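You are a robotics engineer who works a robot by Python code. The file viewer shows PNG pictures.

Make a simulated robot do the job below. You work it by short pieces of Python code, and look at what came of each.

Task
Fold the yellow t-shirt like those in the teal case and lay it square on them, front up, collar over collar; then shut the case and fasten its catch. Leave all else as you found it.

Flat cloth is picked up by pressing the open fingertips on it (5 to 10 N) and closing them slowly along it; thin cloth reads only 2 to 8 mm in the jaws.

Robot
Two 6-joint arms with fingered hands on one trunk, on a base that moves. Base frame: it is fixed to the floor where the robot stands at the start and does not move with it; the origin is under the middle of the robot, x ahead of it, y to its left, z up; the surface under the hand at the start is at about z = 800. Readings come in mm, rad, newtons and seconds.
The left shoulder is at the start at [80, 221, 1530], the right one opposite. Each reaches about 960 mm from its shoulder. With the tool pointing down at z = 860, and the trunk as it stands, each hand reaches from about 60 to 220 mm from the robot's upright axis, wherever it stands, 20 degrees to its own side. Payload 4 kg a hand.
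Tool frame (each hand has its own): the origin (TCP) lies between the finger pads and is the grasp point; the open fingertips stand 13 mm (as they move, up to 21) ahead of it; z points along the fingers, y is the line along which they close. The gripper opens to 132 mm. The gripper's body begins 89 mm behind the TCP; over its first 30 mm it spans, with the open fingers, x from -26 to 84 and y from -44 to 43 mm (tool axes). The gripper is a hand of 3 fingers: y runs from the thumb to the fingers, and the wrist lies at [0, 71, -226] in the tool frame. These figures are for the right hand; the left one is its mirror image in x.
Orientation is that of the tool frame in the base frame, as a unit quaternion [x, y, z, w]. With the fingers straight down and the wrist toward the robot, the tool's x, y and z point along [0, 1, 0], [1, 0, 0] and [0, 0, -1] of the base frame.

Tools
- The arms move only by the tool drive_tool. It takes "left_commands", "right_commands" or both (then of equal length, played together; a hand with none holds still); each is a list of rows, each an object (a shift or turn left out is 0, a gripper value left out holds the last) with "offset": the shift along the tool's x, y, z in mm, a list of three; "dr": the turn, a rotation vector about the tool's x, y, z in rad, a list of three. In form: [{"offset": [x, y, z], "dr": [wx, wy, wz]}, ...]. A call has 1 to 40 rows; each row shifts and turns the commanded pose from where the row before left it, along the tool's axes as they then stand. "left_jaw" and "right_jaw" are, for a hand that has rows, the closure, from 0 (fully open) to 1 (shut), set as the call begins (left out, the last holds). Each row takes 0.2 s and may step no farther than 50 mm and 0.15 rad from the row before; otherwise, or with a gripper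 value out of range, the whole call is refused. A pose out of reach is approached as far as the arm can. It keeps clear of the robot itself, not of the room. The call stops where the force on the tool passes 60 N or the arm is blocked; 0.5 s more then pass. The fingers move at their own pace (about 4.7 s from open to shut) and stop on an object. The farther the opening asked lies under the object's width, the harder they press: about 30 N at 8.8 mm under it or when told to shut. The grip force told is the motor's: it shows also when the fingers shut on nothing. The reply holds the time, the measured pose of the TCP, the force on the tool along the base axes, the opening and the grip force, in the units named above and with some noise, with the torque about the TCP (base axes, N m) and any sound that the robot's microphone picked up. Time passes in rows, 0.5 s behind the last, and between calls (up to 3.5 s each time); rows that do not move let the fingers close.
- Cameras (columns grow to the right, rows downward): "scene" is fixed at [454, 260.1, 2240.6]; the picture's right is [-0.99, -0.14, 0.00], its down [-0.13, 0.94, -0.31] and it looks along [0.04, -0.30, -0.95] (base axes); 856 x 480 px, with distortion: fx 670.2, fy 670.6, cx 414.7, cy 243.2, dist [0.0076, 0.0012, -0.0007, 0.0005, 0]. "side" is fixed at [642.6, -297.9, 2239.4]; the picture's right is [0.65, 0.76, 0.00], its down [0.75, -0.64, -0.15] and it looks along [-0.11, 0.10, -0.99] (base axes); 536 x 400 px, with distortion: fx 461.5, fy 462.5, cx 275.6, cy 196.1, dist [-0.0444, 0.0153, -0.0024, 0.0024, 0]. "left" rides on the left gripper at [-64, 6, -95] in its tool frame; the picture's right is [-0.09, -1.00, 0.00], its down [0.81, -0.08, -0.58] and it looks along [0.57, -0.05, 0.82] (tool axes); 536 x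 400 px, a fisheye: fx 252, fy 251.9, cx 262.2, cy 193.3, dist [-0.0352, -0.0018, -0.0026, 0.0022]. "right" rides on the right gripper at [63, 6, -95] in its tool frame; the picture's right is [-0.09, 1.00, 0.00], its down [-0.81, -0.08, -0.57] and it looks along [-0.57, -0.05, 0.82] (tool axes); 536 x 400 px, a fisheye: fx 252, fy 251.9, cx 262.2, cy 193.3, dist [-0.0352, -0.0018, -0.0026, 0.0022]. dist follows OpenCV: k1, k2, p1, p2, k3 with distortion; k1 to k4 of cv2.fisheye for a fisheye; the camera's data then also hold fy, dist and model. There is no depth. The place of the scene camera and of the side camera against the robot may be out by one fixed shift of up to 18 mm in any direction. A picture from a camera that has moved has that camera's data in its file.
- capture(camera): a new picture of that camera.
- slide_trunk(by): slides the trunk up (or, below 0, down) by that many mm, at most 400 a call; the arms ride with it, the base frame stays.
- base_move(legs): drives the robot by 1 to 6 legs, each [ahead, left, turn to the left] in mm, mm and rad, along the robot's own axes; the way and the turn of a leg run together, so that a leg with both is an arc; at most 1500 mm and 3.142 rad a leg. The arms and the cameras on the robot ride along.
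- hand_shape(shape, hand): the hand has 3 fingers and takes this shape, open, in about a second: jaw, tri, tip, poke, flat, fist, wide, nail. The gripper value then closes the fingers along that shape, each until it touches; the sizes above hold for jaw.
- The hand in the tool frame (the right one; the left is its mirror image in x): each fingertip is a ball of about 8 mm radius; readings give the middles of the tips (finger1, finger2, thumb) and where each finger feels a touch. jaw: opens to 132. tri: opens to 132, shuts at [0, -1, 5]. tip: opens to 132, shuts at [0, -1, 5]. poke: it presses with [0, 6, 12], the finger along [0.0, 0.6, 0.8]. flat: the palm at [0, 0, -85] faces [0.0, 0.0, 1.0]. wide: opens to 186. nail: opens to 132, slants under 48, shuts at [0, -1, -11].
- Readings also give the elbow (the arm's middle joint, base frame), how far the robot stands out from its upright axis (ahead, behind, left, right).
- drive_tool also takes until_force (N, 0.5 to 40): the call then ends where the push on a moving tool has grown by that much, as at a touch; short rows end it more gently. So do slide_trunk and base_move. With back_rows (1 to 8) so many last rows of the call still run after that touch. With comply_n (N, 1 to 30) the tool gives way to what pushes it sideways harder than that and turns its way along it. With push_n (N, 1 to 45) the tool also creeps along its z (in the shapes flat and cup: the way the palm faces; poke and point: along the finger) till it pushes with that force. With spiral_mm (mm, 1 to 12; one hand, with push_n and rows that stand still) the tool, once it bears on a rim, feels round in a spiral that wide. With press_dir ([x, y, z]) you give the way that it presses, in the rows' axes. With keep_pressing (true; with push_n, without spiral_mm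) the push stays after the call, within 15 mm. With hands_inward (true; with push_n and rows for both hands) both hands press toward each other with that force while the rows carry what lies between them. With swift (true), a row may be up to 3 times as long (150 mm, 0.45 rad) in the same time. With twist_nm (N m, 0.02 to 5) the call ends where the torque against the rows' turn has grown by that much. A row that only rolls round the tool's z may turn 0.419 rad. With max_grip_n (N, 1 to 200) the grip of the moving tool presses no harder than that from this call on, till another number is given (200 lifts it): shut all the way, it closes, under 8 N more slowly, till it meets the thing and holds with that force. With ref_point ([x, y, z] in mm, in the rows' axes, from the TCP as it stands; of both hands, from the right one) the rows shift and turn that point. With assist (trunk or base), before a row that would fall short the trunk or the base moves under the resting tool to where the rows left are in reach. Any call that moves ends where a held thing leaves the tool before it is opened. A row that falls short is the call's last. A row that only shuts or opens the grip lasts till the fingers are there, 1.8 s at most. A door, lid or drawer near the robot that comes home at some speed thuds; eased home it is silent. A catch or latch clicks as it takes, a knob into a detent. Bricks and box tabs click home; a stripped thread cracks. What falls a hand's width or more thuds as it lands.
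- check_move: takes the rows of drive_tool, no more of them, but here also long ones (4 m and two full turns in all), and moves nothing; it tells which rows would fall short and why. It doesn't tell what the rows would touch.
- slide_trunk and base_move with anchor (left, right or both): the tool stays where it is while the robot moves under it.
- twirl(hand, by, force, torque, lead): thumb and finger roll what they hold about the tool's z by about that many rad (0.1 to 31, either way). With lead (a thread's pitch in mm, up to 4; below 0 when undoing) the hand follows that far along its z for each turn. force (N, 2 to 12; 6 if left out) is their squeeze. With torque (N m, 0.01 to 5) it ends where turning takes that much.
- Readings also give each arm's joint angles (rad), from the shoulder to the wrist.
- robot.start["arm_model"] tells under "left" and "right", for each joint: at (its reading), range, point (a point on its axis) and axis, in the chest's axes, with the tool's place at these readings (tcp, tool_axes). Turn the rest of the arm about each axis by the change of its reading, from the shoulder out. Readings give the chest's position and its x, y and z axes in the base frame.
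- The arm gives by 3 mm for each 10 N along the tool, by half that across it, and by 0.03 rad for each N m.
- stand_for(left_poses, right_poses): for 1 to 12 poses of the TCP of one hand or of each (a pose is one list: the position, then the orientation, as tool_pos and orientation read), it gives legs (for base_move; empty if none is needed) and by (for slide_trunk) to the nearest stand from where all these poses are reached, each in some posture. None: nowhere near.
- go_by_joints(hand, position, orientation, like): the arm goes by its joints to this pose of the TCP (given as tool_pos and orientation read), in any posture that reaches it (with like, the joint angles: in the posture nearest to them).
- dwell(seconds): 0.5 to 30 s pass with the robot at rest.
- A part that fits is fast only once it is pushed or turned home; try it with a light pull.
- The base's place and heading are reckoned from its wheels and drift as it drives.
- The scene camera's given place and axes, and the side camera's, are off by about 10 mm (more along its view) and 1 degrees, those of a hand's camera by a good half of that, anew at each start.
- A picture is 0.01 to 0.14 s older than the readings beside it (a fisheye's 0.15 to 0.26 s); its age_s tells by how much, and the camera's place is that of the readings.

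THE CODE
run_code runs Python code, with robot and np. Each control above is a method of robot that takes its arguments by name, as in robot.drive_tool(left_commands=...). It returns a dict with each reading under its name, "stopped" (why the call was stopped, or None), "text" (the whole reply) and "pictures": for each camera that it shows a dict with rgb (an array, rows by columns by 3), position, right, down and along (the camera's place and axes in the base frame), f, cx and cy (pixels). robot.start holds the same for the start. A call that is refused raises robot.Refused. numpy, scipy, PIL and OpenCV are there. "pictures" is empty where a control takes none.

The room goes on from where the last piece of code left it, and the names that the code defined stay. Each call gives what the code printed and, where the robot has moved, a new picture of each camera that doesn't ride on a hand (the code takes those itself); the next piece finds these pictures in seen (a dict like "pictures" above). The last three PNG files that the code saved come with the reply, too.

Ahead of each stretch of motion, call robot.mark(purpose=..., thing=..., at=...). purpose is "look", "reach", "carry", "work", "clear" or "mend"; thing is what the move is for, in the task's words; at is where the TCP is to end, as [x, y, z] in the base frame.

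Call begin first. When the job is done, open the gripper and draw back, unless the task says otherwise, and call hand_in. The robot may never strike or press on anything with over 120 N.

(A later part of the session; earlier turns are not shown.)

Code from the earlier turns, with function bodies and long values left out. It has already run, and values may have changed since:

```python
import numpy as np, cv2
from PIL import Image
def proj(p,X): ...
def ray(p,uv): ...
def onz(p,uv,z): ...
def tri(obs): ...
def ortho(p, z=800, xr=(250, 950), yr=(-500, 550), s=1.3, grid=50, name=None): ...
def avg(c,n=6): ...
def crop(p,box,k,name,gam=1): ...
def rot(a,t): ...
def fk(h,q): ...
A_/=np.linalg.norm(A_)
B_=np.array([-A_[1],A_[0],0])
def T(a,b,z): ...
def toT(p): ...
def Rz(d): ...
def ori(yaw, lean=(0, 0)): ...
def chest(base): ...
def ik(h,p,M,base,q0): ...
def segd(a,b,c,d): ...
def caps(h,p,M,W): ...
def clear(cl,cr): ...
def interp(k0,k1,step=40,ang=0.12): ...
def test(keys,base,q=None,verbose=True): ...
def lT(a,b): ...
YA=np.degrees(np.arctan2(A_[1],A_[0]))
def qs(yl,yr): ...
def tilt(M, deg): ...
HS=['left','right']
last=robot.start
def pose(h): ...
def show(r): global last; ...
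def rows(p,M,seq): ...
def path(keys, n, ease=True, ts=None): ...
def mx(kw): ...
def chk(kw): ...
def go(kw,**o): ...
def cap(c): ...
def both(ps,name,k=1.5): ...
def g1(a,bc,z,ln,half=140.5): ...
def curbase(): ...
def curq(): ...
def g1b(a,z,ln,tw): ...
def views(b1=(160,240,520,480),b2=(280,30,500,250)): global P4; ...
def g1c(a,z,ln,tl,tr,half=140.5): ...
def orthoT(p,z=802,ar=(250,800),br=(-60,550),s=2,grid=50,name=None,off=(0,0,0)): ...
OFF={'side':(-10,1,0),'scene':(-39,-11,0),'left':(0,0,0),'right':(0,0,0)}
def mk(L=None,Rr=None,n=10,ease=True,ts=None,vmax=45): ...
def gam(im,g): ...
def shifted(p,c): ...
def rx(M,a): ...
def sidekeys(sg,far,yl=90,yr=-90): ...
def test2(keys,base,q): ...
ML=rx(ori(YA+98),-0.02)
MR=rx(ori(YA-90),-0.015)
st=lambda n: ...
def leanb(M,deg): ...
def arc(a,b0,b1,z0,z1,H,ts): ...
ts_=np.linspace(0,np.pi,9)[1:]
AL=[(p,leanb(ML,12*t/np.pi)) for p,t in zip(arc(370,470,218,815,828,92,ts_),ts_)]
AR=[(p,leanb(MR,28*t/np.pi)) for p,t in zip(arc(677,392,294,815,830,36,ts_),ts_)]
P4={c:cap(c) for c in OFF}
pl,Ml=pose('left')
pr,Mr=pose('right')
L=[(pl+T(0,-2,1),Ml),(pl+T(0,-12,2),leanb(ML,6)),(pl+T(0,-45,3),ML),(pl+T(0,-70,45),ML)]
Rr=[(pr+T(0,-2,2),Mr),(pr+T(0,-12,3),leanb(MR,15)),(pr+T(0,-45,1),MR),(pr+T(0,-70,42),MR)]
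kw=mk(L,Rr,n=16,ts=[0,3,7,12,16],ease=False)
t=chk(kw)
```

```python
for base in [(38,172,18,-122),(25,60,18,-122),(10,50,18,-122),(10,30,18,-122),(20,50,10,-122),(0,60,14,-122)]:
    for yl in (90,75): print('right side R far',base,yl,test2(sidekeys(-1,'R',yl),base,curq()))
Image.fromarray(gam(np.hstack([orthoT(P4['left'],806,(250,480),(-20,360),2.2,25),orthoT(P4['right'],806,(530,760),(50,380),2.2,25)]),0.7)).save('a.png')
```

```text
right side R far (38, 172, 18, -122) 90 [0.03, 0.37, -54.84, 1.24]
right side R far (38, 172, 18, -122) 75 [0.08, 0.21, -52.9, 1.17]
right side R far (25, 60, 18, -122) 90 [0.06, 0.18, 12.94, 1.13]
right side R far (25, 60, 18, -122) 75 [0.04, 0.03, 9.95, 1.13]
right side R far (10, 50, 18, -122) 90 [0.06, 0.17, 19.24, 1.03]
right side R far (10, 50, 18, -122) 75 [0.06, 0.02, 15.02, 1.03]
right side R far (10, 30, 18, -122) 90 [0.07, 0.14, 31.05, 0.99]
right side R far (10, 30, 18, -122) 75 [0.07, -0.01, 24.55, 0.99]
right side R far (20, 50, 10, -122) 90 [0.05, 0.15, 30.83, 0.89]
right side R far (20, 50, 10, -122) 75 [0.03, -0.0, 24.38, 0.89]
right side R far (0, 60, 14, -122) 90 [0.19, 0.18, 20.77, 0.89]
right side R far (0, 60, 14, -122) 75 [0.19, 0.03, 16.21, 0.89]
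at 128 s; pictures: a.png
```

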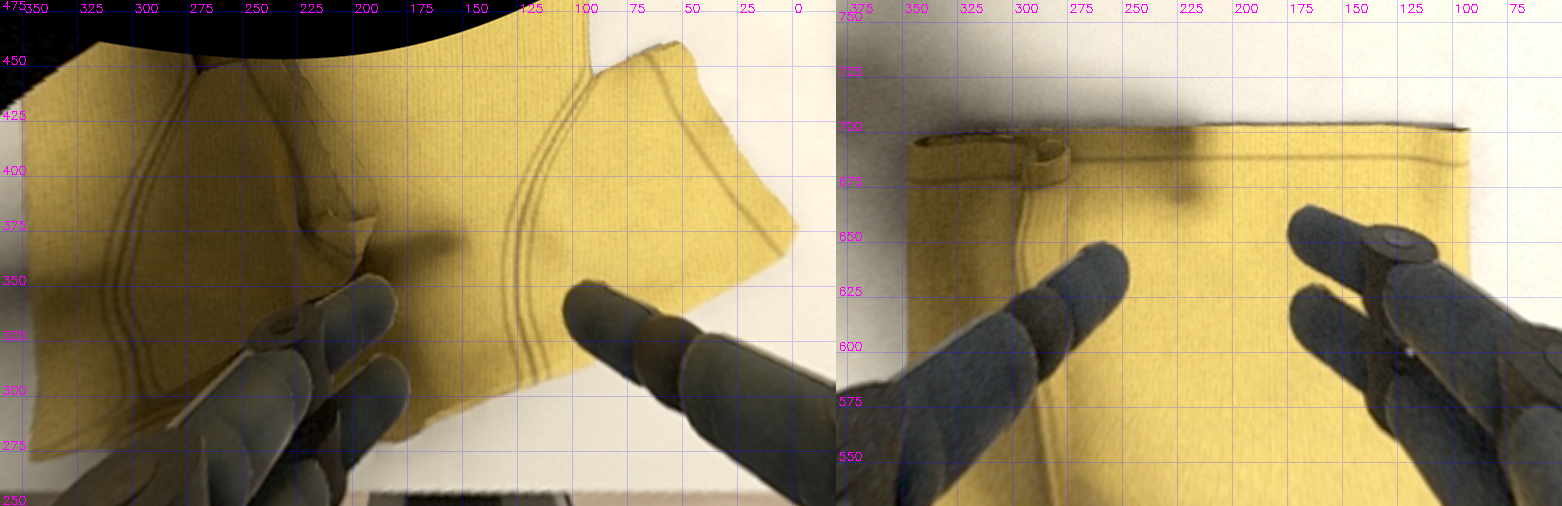

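```python
def bmove(x,y,hd=None,**o):
    b=last['robot x, y, heading'];d=rot([0,0,1],-b[2])@np.array([x-b[0],y-b[1],0]);tn=0 if hd is None else np.radians(hd)-b[2]
    if abs(tn)>1e-3:
        d=rot([0,0,1],-tn/2)@d*(tn/2)/np.sin(tn/2)
    r=robot.base_move(legs=[[float(d[0]),float(d[1]),float(tn)]],**o);show(r);return r
robot.mark(purpose='reach',thing='yellow t-shirt',at=list(T(372,4,816)))
bmove(18,42)
P4={c:cap(c) for c in HS};both(P4,'a.png')
Image.fromarray(np.hstack([orthoT(P4['left'],802,(270,480),(-60,200),3,25),orthoT(P4['right'],802,(550,760),(30,290),3,25)])).save('b.png')
```

```text
t 129.6 stopped: None base [18.2, 41.5, 0.318] chest z 1407.8
  left [367.0, -37.9, 871.6] T [368.7  14.2 871.6] F [-0.5, -0.1, -0.3] open 45.1 grip 0.0 q [-0.95  0.11  1.75  0.53 -1.43  2.24]
  right [680.5, -14.2, 872.1] T [675.7  81.9 872.1] F [-0.1, 0.5, 0.2] open 43.7 grip 0.0 q [ 0.19  0.35  1.42  0.65 -1.56  1.9 ]
at 130 s; pictures: scene, side, a.png, b.png
```

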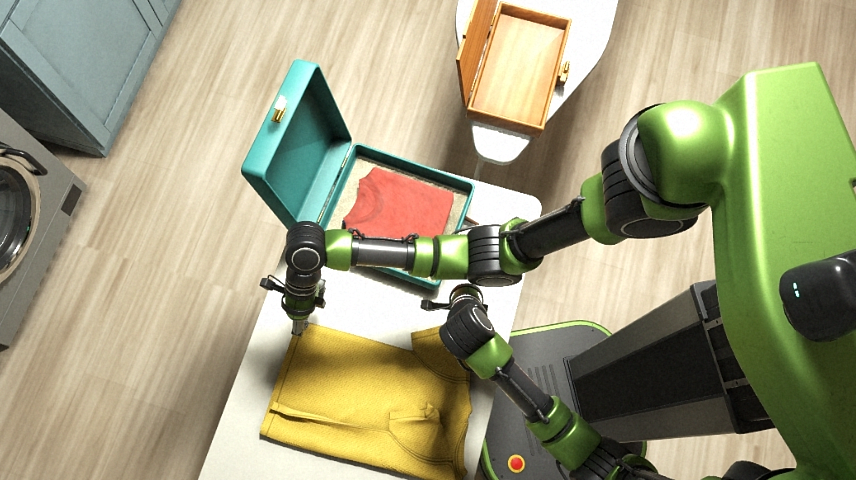

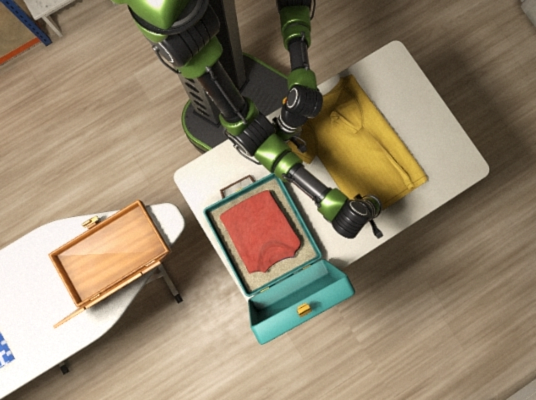

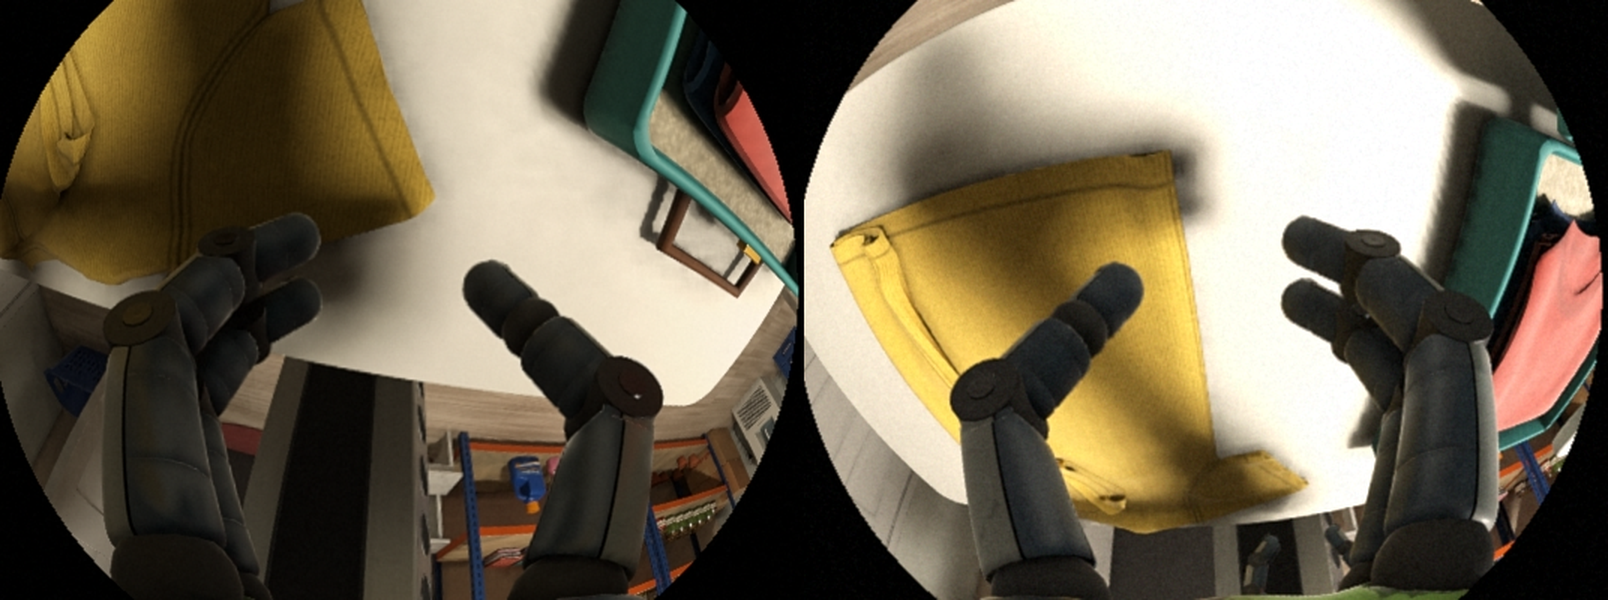

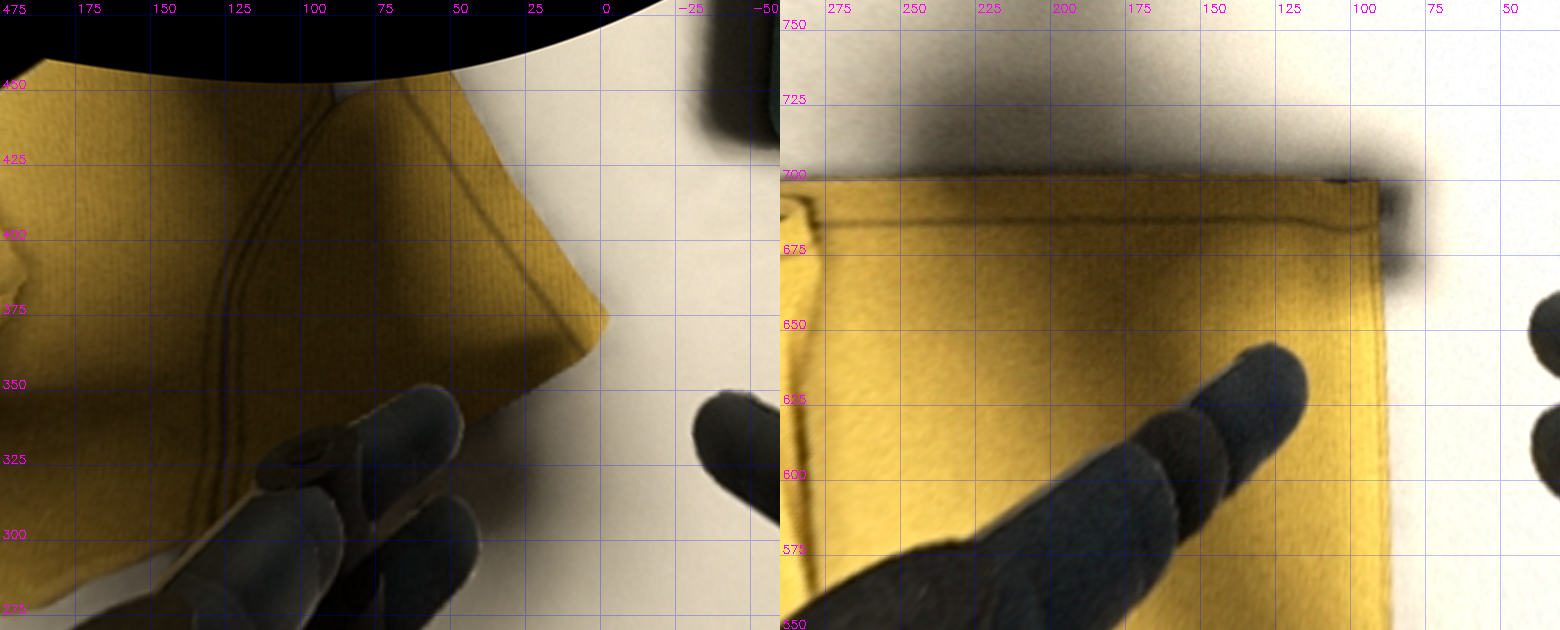

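```python
ts_=np.linspace(0,np.pi,9)[1:]
ML2=ori(YA+102)
AL=[(p,leanb(Rz(16*t/np.pi)@ML2,-14*t/np.pi)) for p,t in zip(arc(372,21,298,815,834,98,ts_),ts_)]
AR=[(p,leanb(MR,-18*t/np.pi)) for p,t in zip(arc(680,112,224,815,828,40,ts_),ts_)]
G=[[(T(373,-1,818),rx(ML2,-0.02))],[(T(680,90,818),MR)]]
test([[pose('left'),pose('right')],[G[0][0],G[1][0]]]+[list(k) for k in zip(AL,AR)],curbase(),curq())
t=chk(mk(G[0]+AL,G[1]+AR,n=30,ts=range(10)))
assert 'every row' in t
go(mk(G[0],G[1],n=5))
r=go({'left_commands':st(4),'right_commands':st(4)},push_n=7)
print(r['left_torque'],r['right_torque'])
robot.mark(purpose='work',thing='yellow t-shirt',at=list(AL[-1][0]))
go({'left_commands':[{'offset':[0,2.75,0]}]*8+st(3),'right_commands':[{'offset':[0,-2.7,0]}]*8+st(3)},left_jaw=1,right_jaw=1,push_n=7,max_grip_n=12)
Pa={c:cap(c) for c in HS}
go(mk(AL[:3],AR[:3],n=8,ts=range(4)))
views((200,240,560,480),(260,20,480,240));both(Pa,'c.png')
```

```text
err 0 margin 0.44 clear 10 L [-0.95  0.12  1.74  0.53 -1.43  2.24] R [ 0.2   0.36  1.41  0.66 -1.56  1.9 ]
err 0 margin 0.58 clear 10 L [-0.98  0.13  1.57  0.51 -1.25  2.25] R [ 0.18  0.37  1.23  0.66 -1.43  1.81]
err 0 margin 0.58 clear 28 L [-0.9   0.07  1.74  0.56 -1.34  2.26] R [ 0.12  0.4   1.23  0.61 -1.42  1.89]
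err 0 margin 0.56 clear 32 L [-0.81  0.04  1.87  0.6  -1.44  2.28] R [ 0.08  0.43  1.25  0.56 -1.45  1.94]
err 0 margin 0.48 clear 55 L [-0.69  0.01  1.96  0.66 -1.53  2.25] R [ 0.04  0.46  1.23  0.51 -1.45  2.  ]
err 0 margin 0.39 clear 91 L [-0.53 -0.01  2.01  0.74 -1.61  2.19] R [-0.01  0.5   1.18  0.47 -1.44  2.04]
err 0 margin 0.33 clear 128 L [-0.37 -0.02  2.    0.82 -1.67  2.1 ] R [-0.06  0.55  1.1   0.42 -1.41  2.07]
err 0 margin 0.30 clear 162 L [-0.23 -0.02  1.93  0.87 -1.7   2.  ] R [-0.1   0.6   0.99  0.38 -1.36  2.1 ]
err 0 margin 0.32 clear 190 L [-0.13 -0.02  1.83  0.9  -1.69  1.91] R [-0.13  0.65  0.87  0.35 -1.3   2.11]
err 0 margin 0.37 clear 205 L [-0.09 -0.02  1.72  0.92 -1.63  1.83] R [-0.15  0.7   0.75  0.32 -1.25  2.11]
[(np.float64(24.5), np.float64(0.021)), (np.float64(13.0), np.float64(0.018))] every row is in reach
left fingertips at the last pose, as now bent (base frame): [[411.0, 275.0, 821.0], [388.0, 267.0, 824.0], [421.0, 215.0, 836.0]]
right fingertips at the last pose, as now bent (base frame): [[712.0, 96.0, 833.0], [688.0, 100.0, 833.0], [709.0, 155.0, 814.0]]
t 131.2 stopped: None base [18.3, 41.6, 0.318] chest z 1407.8
  left [369.5, -51.9, 818.4] T [3.731e+02 7.000e-01 8.184e+02] F [-0.3, 0.6, 0.4] open 45.1 grip 0.0 q [-0.98  0.12  1.58  0.52 -1.25  2.25]
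  right [686.1, -5.0, 817.9] T [680.   91.8 817.9] F [-0.2, -0.1, 1.2] open 43.7 grip 0.0 q [ 0.18  0.37  1.23  0.66 -1.42  1.81]
   ["left joints allow a turn about the tool's z of: [0.873, -0.524]", "right joints allow a turn about the tool's z of: [0.698, -2.793]"]
t 132.6 stopped: None base [18.3, 41.6, 0.318] chest z 1407.9
  left [369.7, -52.2, 815.3] T [3.734e+02 4.000e-01 8.153e+02] F [-1.2, 1.8, 9.3] open 43.8 grip 0.1 q [-0.98  0.12  1.57  0.52 -1.24  2.24]
  right [686.4, -4.7, 815.4] T [680.2  92.1 815.4] F [-1.4, -0.3, 5.7] open 44.1 grip 0.1 q [ 0.18  0.38  1.22  0.67 -1.41  1.8 ]
   ['left_mean force: [-0.72, 1.54, 5.53]', 'left_touch: [-, -, [0.6, -33.9, 13.7]]', 'right_mean force: [-0.86, -0.04, 4.22]', "left joints allow a turn about the tool's z of: [1.047, -0.524]", "right joints allow a turn about the tool's z of: [0.873, -2.967]"]
[-0.1, -0.05, 0.02] [0.15, -0.06, 0.04]
t 135.7 stopped: None base [18.3, 41.6, 0.318] chest z 1407.8
  left [368.3, -29.7, 815.6] T [368.8  22.5 815.6] F [0.8, 0.4, 6.6] open 0.0 grip 12.6 q [-0.94  0.08  1.62  0.53 -1.26  2.21]
  right [689.3, 16.6, 815.6] T [680.1 113.6 815.6] F [-0.9, 0.3, 6.2] open 0.0 grip 12.3 q [ 0.14  0.39  1.19  0.66 -1.38  1.83]
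   ['left_mean force: [-0.27, -0.32, 7.6]', 'right_mean force: [-0.36, 0.85, 6.63]', 'right_touch: [[8.9, 0.4, 14.4], -, -]', "left joints allow a turn about the tool's z of: [1.222, -0.524]", "right joints allow a turn about the tool's z of: [1.047, -3.316]"]
t 138.1 stopped: None base [18.3, 41.6, 0.318] chest z 1407.8
  left [383.3, 53.2, 909.5] T [372.  106.7 909.5] F [-0.5, 0.3, 0.1] open 0.0 grip 12.7 q [-0.69  0.01  1.96  0.66 -1.52  2.24]
  right [693.7, 49.4, 853.7] T [679.8 146.7 853.7] F [-0.2, -0.3, -0.7] open 0.0 grip 11.3 q [ 0.04  0.46  1.23  0.51 -1.44  1.99]
   ["left joints allow a turn about the tool's z of: [0.698, -0.698]", "right joints allow a turn about the tool's z of: [0.873, -1.571]"]
at 139 s; pictures: scene, side, a.png, b.png, c.png
```

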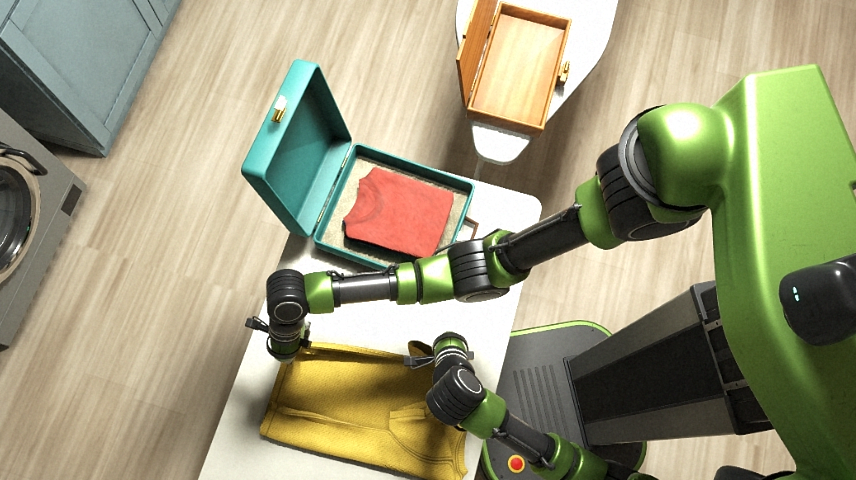

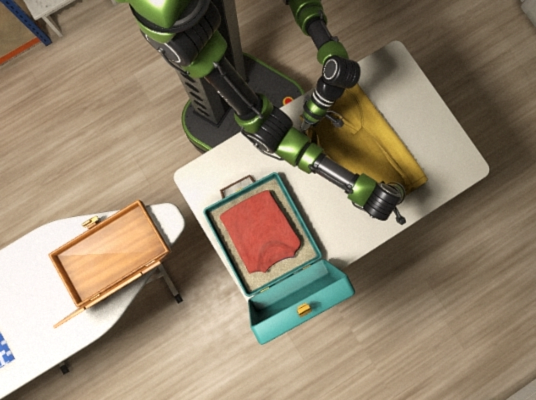

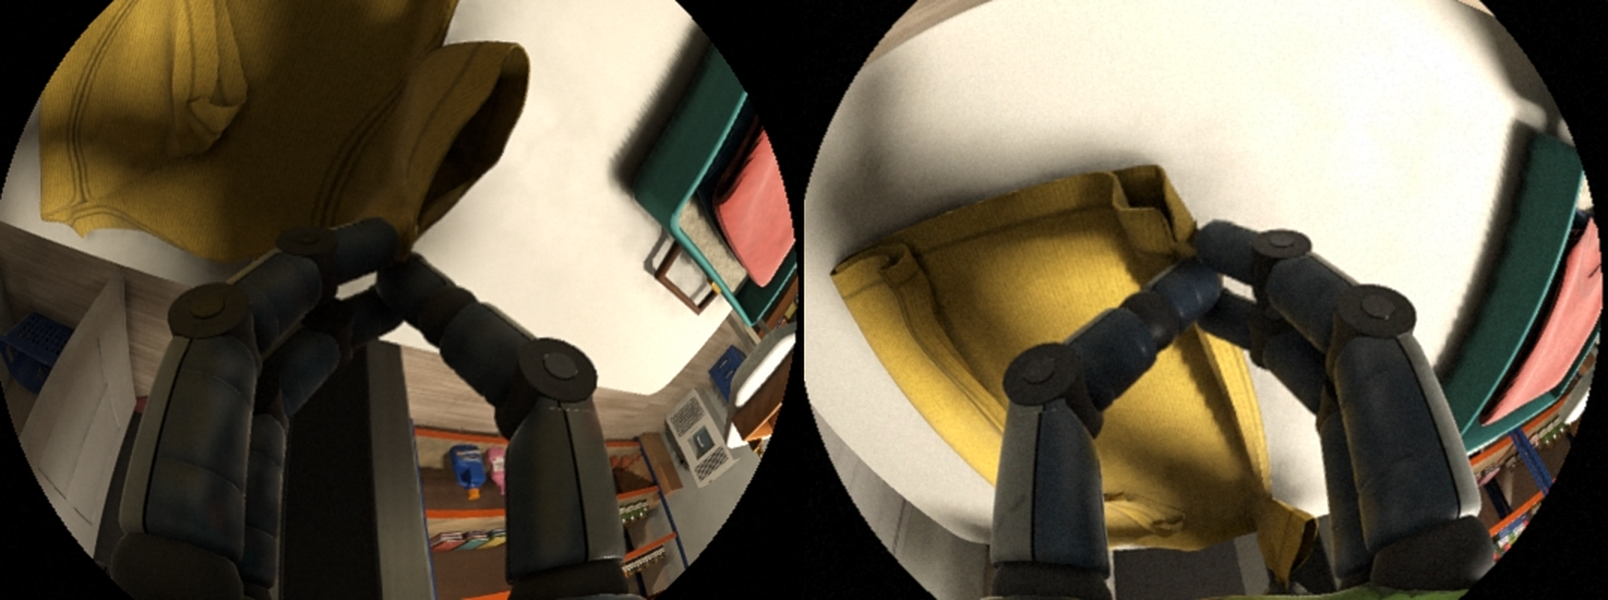

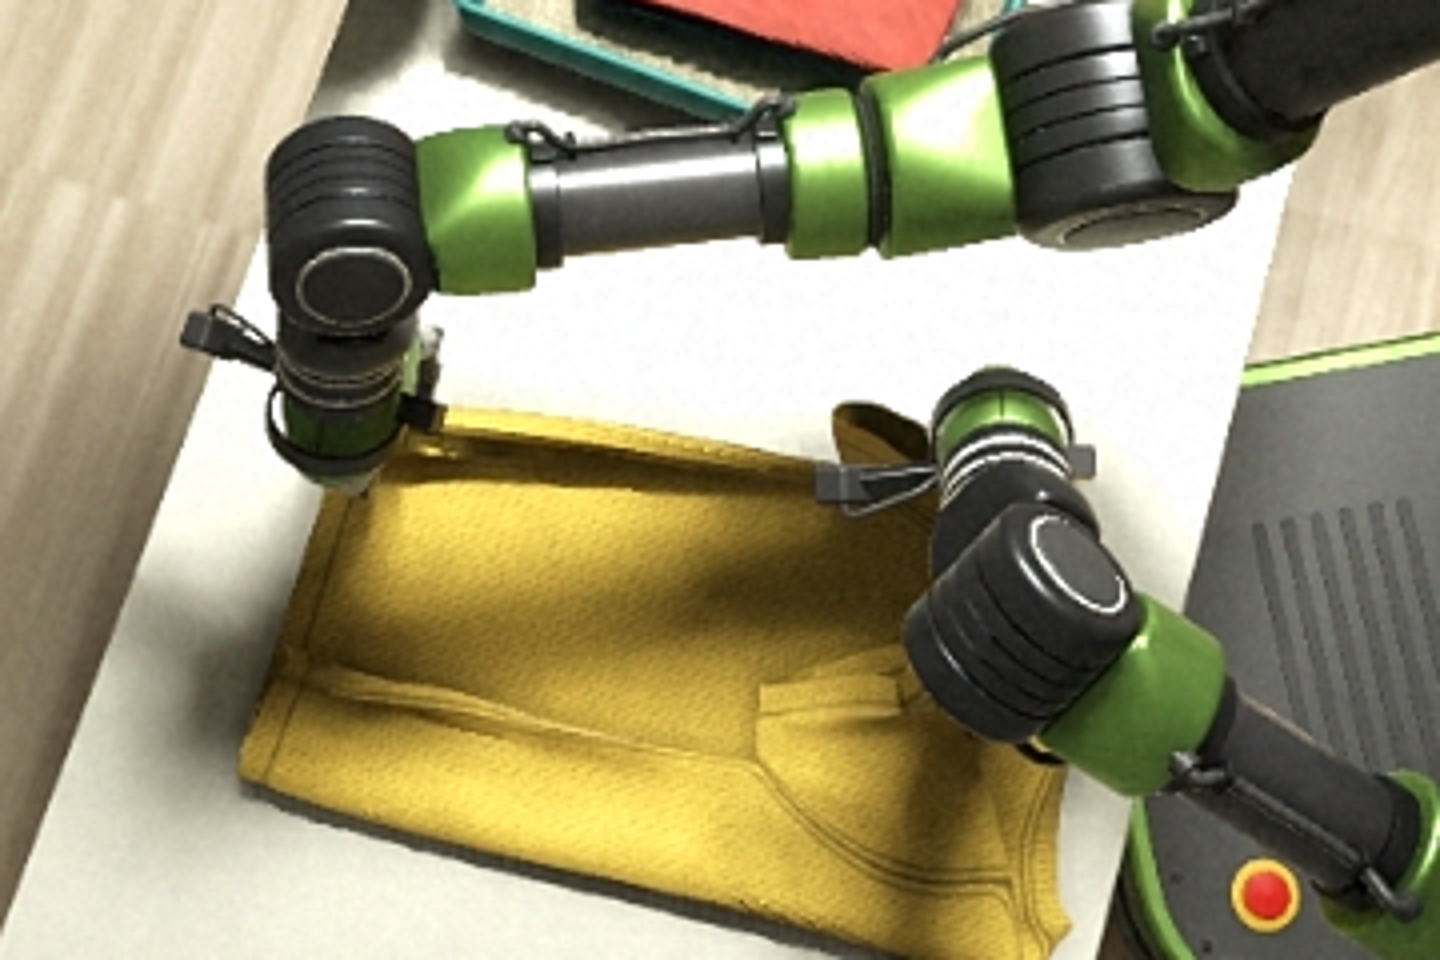

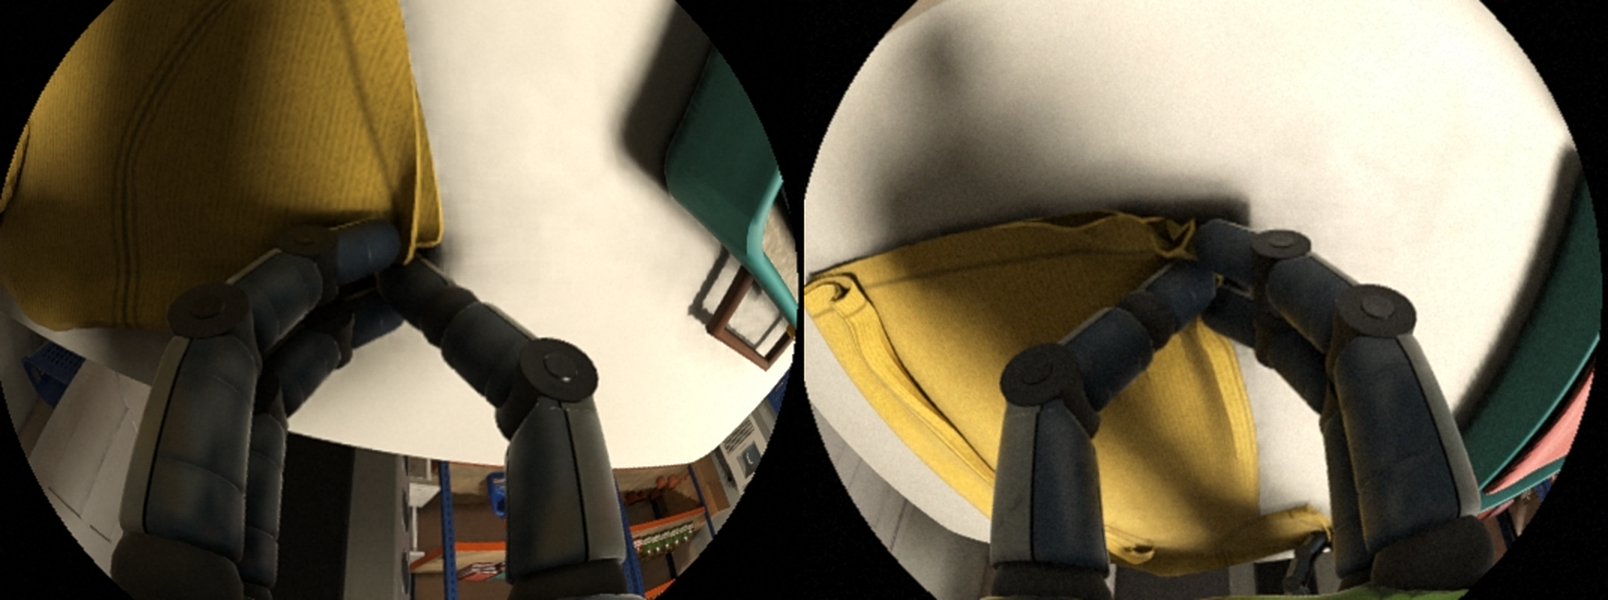

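```python
go(mk(AL[3:],AR[3:],n=13,ts=range(6)))
P4={c:cap(c) for c in OFF};both(P4,'a.png')
Image.fromarray(gam(np.hstack([orthoT(P4['left'],810,(250,480),(130,380),3,25),orthoT(P4['right'],808,(530,760),(130,380),3,25)]),0.7)).save('b.png')
Image.fromarray(np.hstack([orthoT(P4[c],808,(240,740),(80,420),2.2,off=OFF[c]) for c in ['side','scene']])).save('c.png')
```

```text
t 146.2 stopped: None base [18.3, 41.6, 0.318] chest z 1407.8
  left [409.8, 242.2, 832.4] T [371.6 297.6 832.4] F [-0.1, 0.1, 0.3] open 0.0 grip 12.1 q [-0.09 -0.02  1.71  0.92 -1.63  1.83]
  right [705.2, 124.6, 828.0] T [680.6 222.8 828. ] F [-0.8, 0.2, 0.2] open 0.0 grip 12.0 q [-0.15  0.69  0.77  0.32 -1.25  2.11]
   ["left joints allow a turn about the tool's z of: [0.524, -1.047]", "right joints allow a turn about the tool's z of: [0.698, -0.349]"]
at 147 s; pictures: scene, side, a.png, b.png, c.png
```

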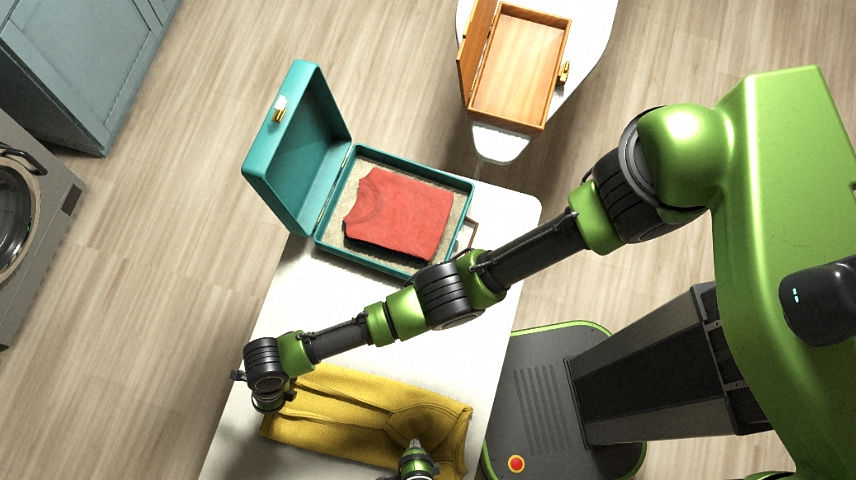

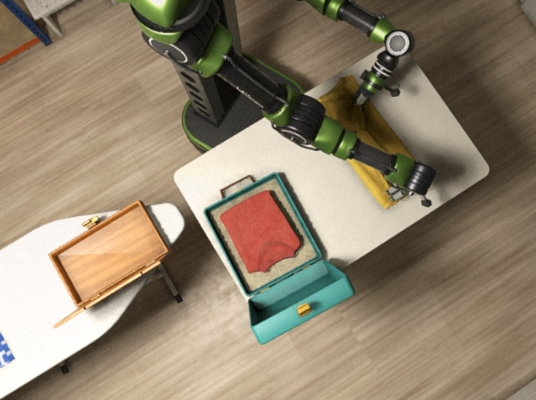

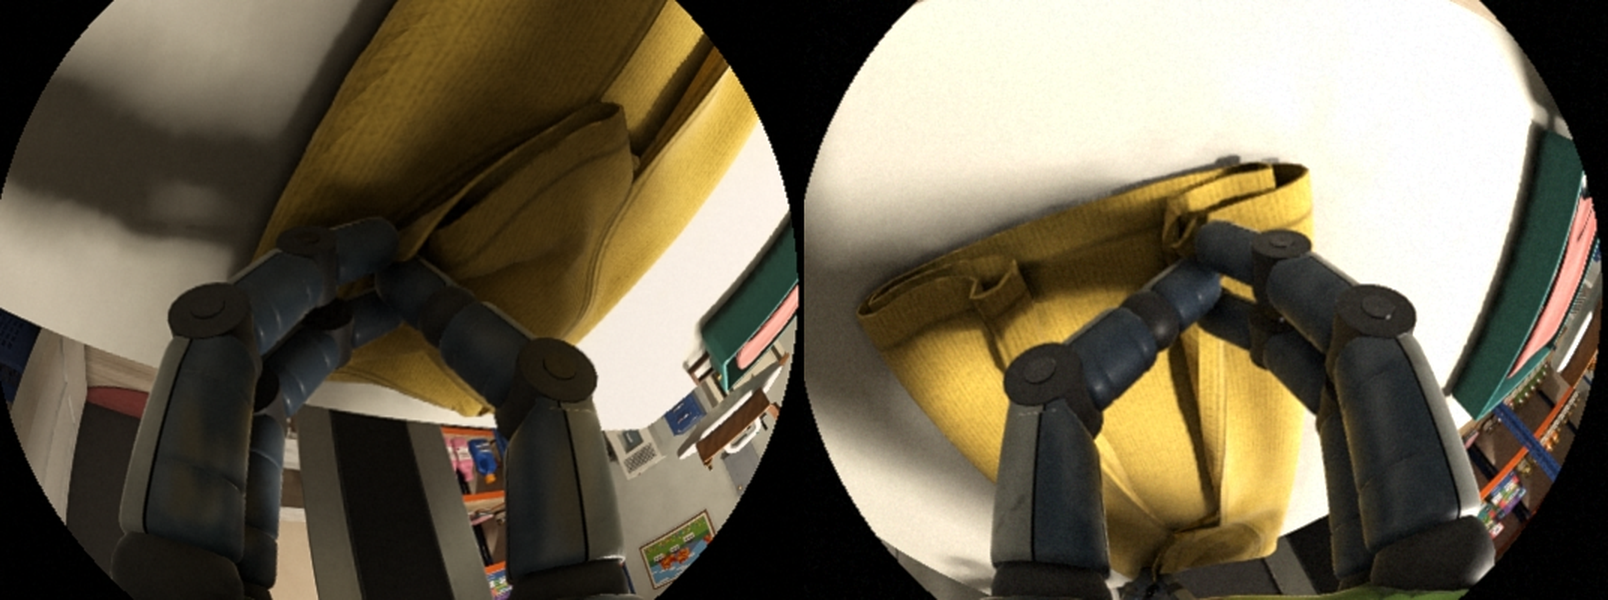

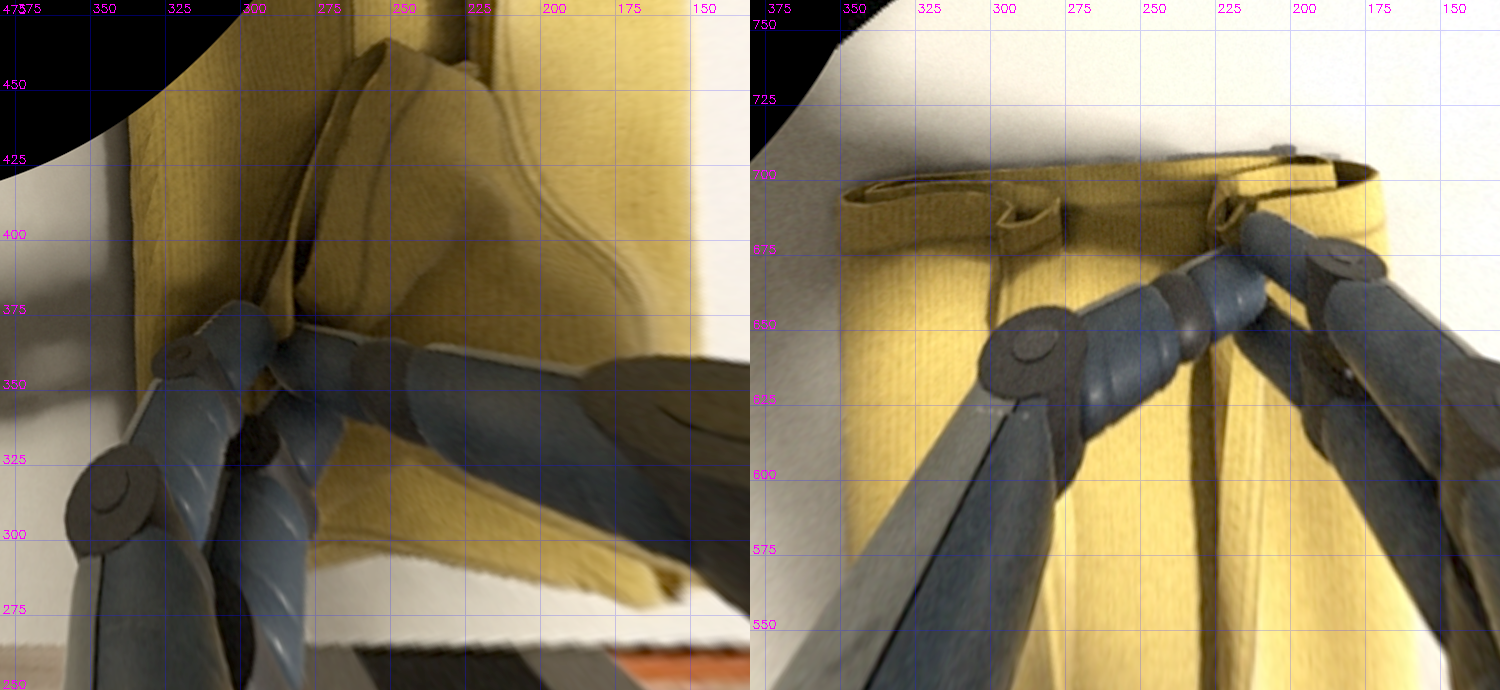

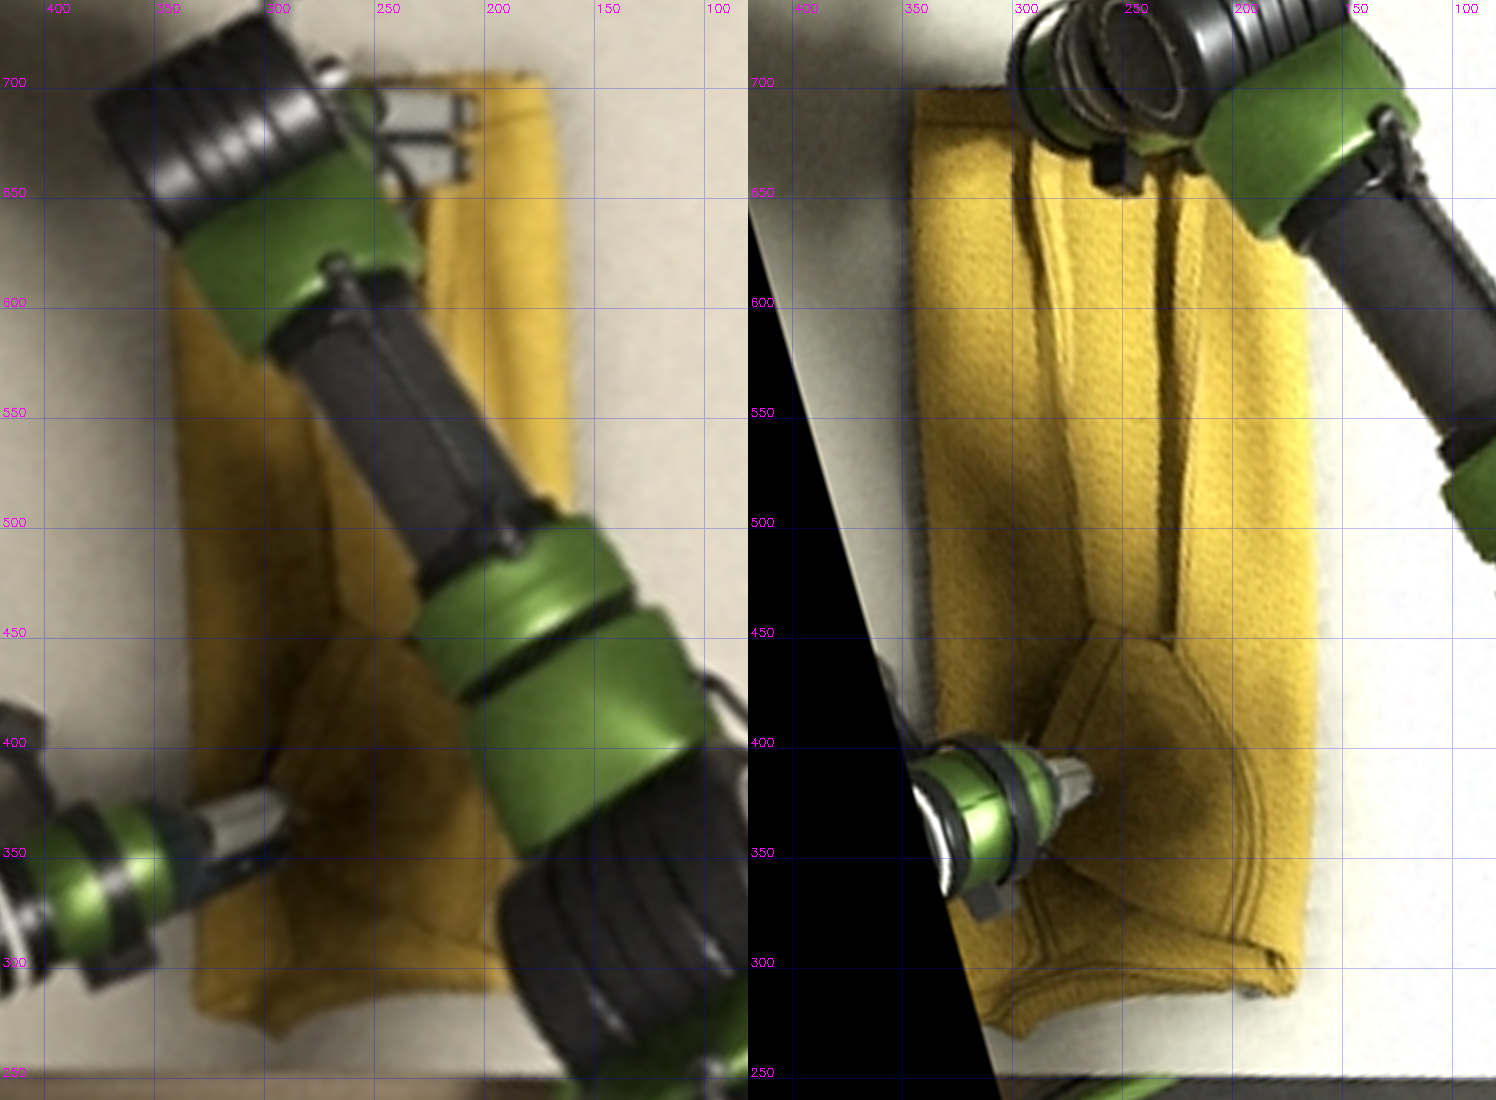

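```python
robot.mark(purpose='clear',thing='yellow t-shirt',at=list(T(372,355,885)))
pl,Ml=pose('left');pr,Mr=pose('right')
M2=ori(YA+118)
L=[(pl+T(0,2,1),Ml),(pl+T(0,12,2),leanb(M2,-7)),(pl+T(0,42,3),M2),(pl+T(-10,58,50),M2)]
Rr=[(pr+T(0,2,2),Mr),(pr+T(0,12,2),leanb(MR,-9)),(pr+T(0,42,1),MR),(pr+T(-20,52,50),MR)]
kw=mk(L,Rr,n=15,ts=[0,3,7,11,15],ease=False);t=chk(kw)
assert 'every row' in t
go(kw,left_jaw=0.64,right_jaw=0.64)
P4={c:cap(c) for c in OFF};both(P4,'a.png')
def leana(M,deg): return rot(-B_,np.radians(deg))@M   # positive: fingers point to +a
print(leana(ori(0),30)[:,2])
for ab in [(40,190),(70,190),(70,210)]:
  for yl,yr in [(155,-155),(165,-165)]:
    bp=T(*ab,0);base=(bp[0],bp[1],YA,-122)
    keys=[[(T(a,318,z),leana(ori(YA+yl),ln)),(T(a,176,z),leana(ori(YA+yr),ln))] for a,z,ln in [(290,816,0),(380,890,-10),(620,890,-22),(686,835,-22)]]
    print(ab,yl,test2(keys,base,qs(150,-150)))
test(keys,base,qs(150,-150));
```

```text
[(np.float64(17.7), np.float64(0.031)), (np.float64(19.5), np.float64(0.039))] every row is in reach
left fingertips at the last pose, as now bent (base frame): [[417.0, 312.0, 878.0], [396.0, 299.0, 878.0], [409.0, 297.0, 878.0]]
right fingertips at the last pose, as now bent (base frame): [[704.0, 175.0, 871.0], [680.0, 180.0, 874.0], [693.0, 185.0, 874.0]]
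t 150.1 stopped: None base [18.3, 41.6, 0.318] chest z 1407.8
  left [407.4, 301.1, 882.7] T [360.9 355.5 882.7] F [0.1, 0.4, -0.5] open 47.7 grip 0.0 q [-0.07 -0.02  1.92  0.71 -1.77  1.86]
  right [691.6, 179.0, 877.8] T [659.5 274.7 877.8] F [0.0, 0.1, 0.0] open 47.1 grip 0.0 q [-0.14  0.56  1.12  0.57 -1.29  2.12]
   ["left joints allow a turn about the tool's z of: [0.349, -1.047]", "right joints allow a turn about the tool's z of: [0.698, -1.047]"]
[ 0.4950047  -0.07050067 -0.8660254 ]
(40, 190) 155 [0.24, -0.84, 52.0, 0.68]
(40, 190) 165 [0.15, -1.05, 52.0, 0.69]
(70, 190) 155 [0.21, -0.98, 52.0, 0.92]
(70, 190) 165 [0.12, -1.18, 52.0, 0.93]
(70, 210) 155 [0.25, -0.95, 52.0, 0.96]
(70, 210) 165 [0.19, -1.16, 52.0, 0.97]
err 0 margin -1.16 clear 52 L [-0.94 -0.73  2.24 -0.5  -0.99  3.99] R [-1.18 -0.54  2.15 -0.58 -1.2   4.16]
err 0 margin -0.80 clear 52 L [-0.44 -0.41  2.32 -0.06 -1.38  3.33] R [-0.7  -0.29  2.23 -0.18 -1.44  3.57]
err 0 margin -0.46 clear 52 L [-0.19  0.33  1.52  0.11 -1.54  3.12] R [-0.33  0.39  1.44  0.06 -1.5   3.25]
err 0 margin -0.22 clear 52 L [-0.17  0.52  1.07  0.12 -1.28  3.07] R [-0.29  0.58  0.97  0.08 -1.22  3.19]
at 150 s; pictures: scene, side, a.png
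```

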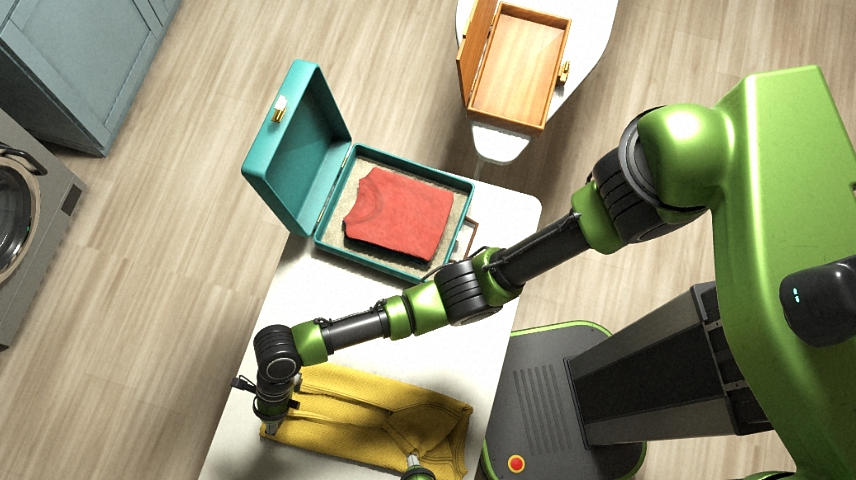

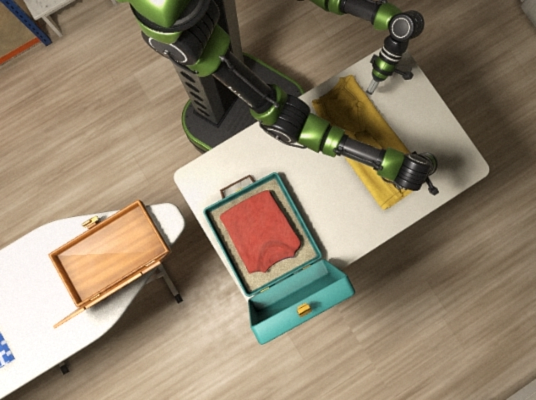

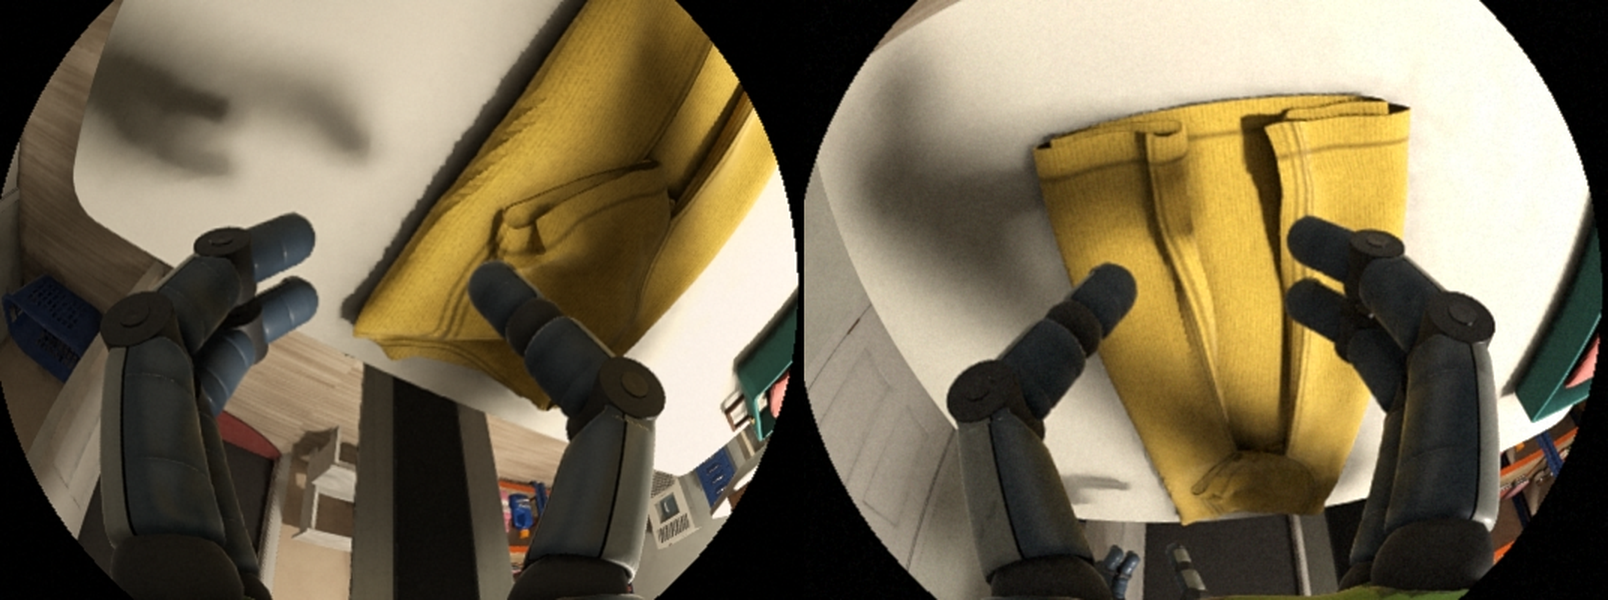

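```python
for ab in [(40,190),(60,200),(20,200)]:
  for yl,yr in [(180,180),(188,172)]:
    bp=T(*ab,0);base=(bp[0],bp[1],YA,-122)
    keys=[[(T(a,318,z),leana(ori(YA+yl),ln)),(T(a,176,z),leana(ori(YA+yr),ln))] for a,z,ln in [(290,816,0),(380,890,-10),(620,890,-22),(686,835,-22)]]
    print(ab,yl,test2(keys,base,qs(-150,150)))
bp=T(40,195,0);base=(bp[0],bp[1],YA,-122)
keys=[[(T(a,318,z),leana(ori(YA+186),ln)),(T(a,176,z),leana(ori(YA+178),ln))] for a,z,ln in [(290,816,0),(380,890,-10),(620,890,-22),(686,835,-22),(700,825,0)]]
test(keys,base,qs(-150,150));
Image.fromarray(np.hstack([orthoT(P4[c],808,(240,740),(80,420),2.2,off=OFF[c]) for c in ['side','scene']])).save('c.png')
```

```text
(40, 190) 180 [0.26, 0.03, 17.83, 0.66]
(40, 190) 188 [0.29, 0.16, -1.83, 0.61]
(60, 200) 180 [0.17, 0.05, 17.93, 0.86]
(60, 200) 188 [0.29, 0.18, -1.86, 0.83]
(20, 200) 180 [0.23, 0.04, 17.84, 0.43]
(20, 200) 188 [0.21, 0.18, -1.83, 0.3]
err 0 margin 0.36 clear 8 L [-0.83 -0.65  2.21 -0.6  -1.16 -2.08] R [-1.13 -0.42  2.08 -0.64 -1.39 -1.95]
err 0 margin 0.31 clear 8 L [-0.43 -0.32  2.26 -0.27 -1.48 -2.65] R [-0.73 -0.17  2.13 -0.36 -1.57 -2.45]
err 0 margin 0.14 clear 8 L [-0.2   0.42  1.4  -0.13 -1.53 -2.86] R [-0.38  0.5   1.27 -0.14 -1.49 -2.74]
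err 0 margin 0.14 clear 8 L [-0.18  0.63  0.88 -0.13 -1.23 -2.85] R [-0.34  0.76  0.66 -0.14 -1.13 -2.73]
err 0 margin 0.19 clear 8 L [-0.2   0.38  1.24 -0.24 -0.96 -2.76] R [-0.38  0.47  1.1  -0.33 -0.94 -2.62]
at 150 s; pictures: c.png
```

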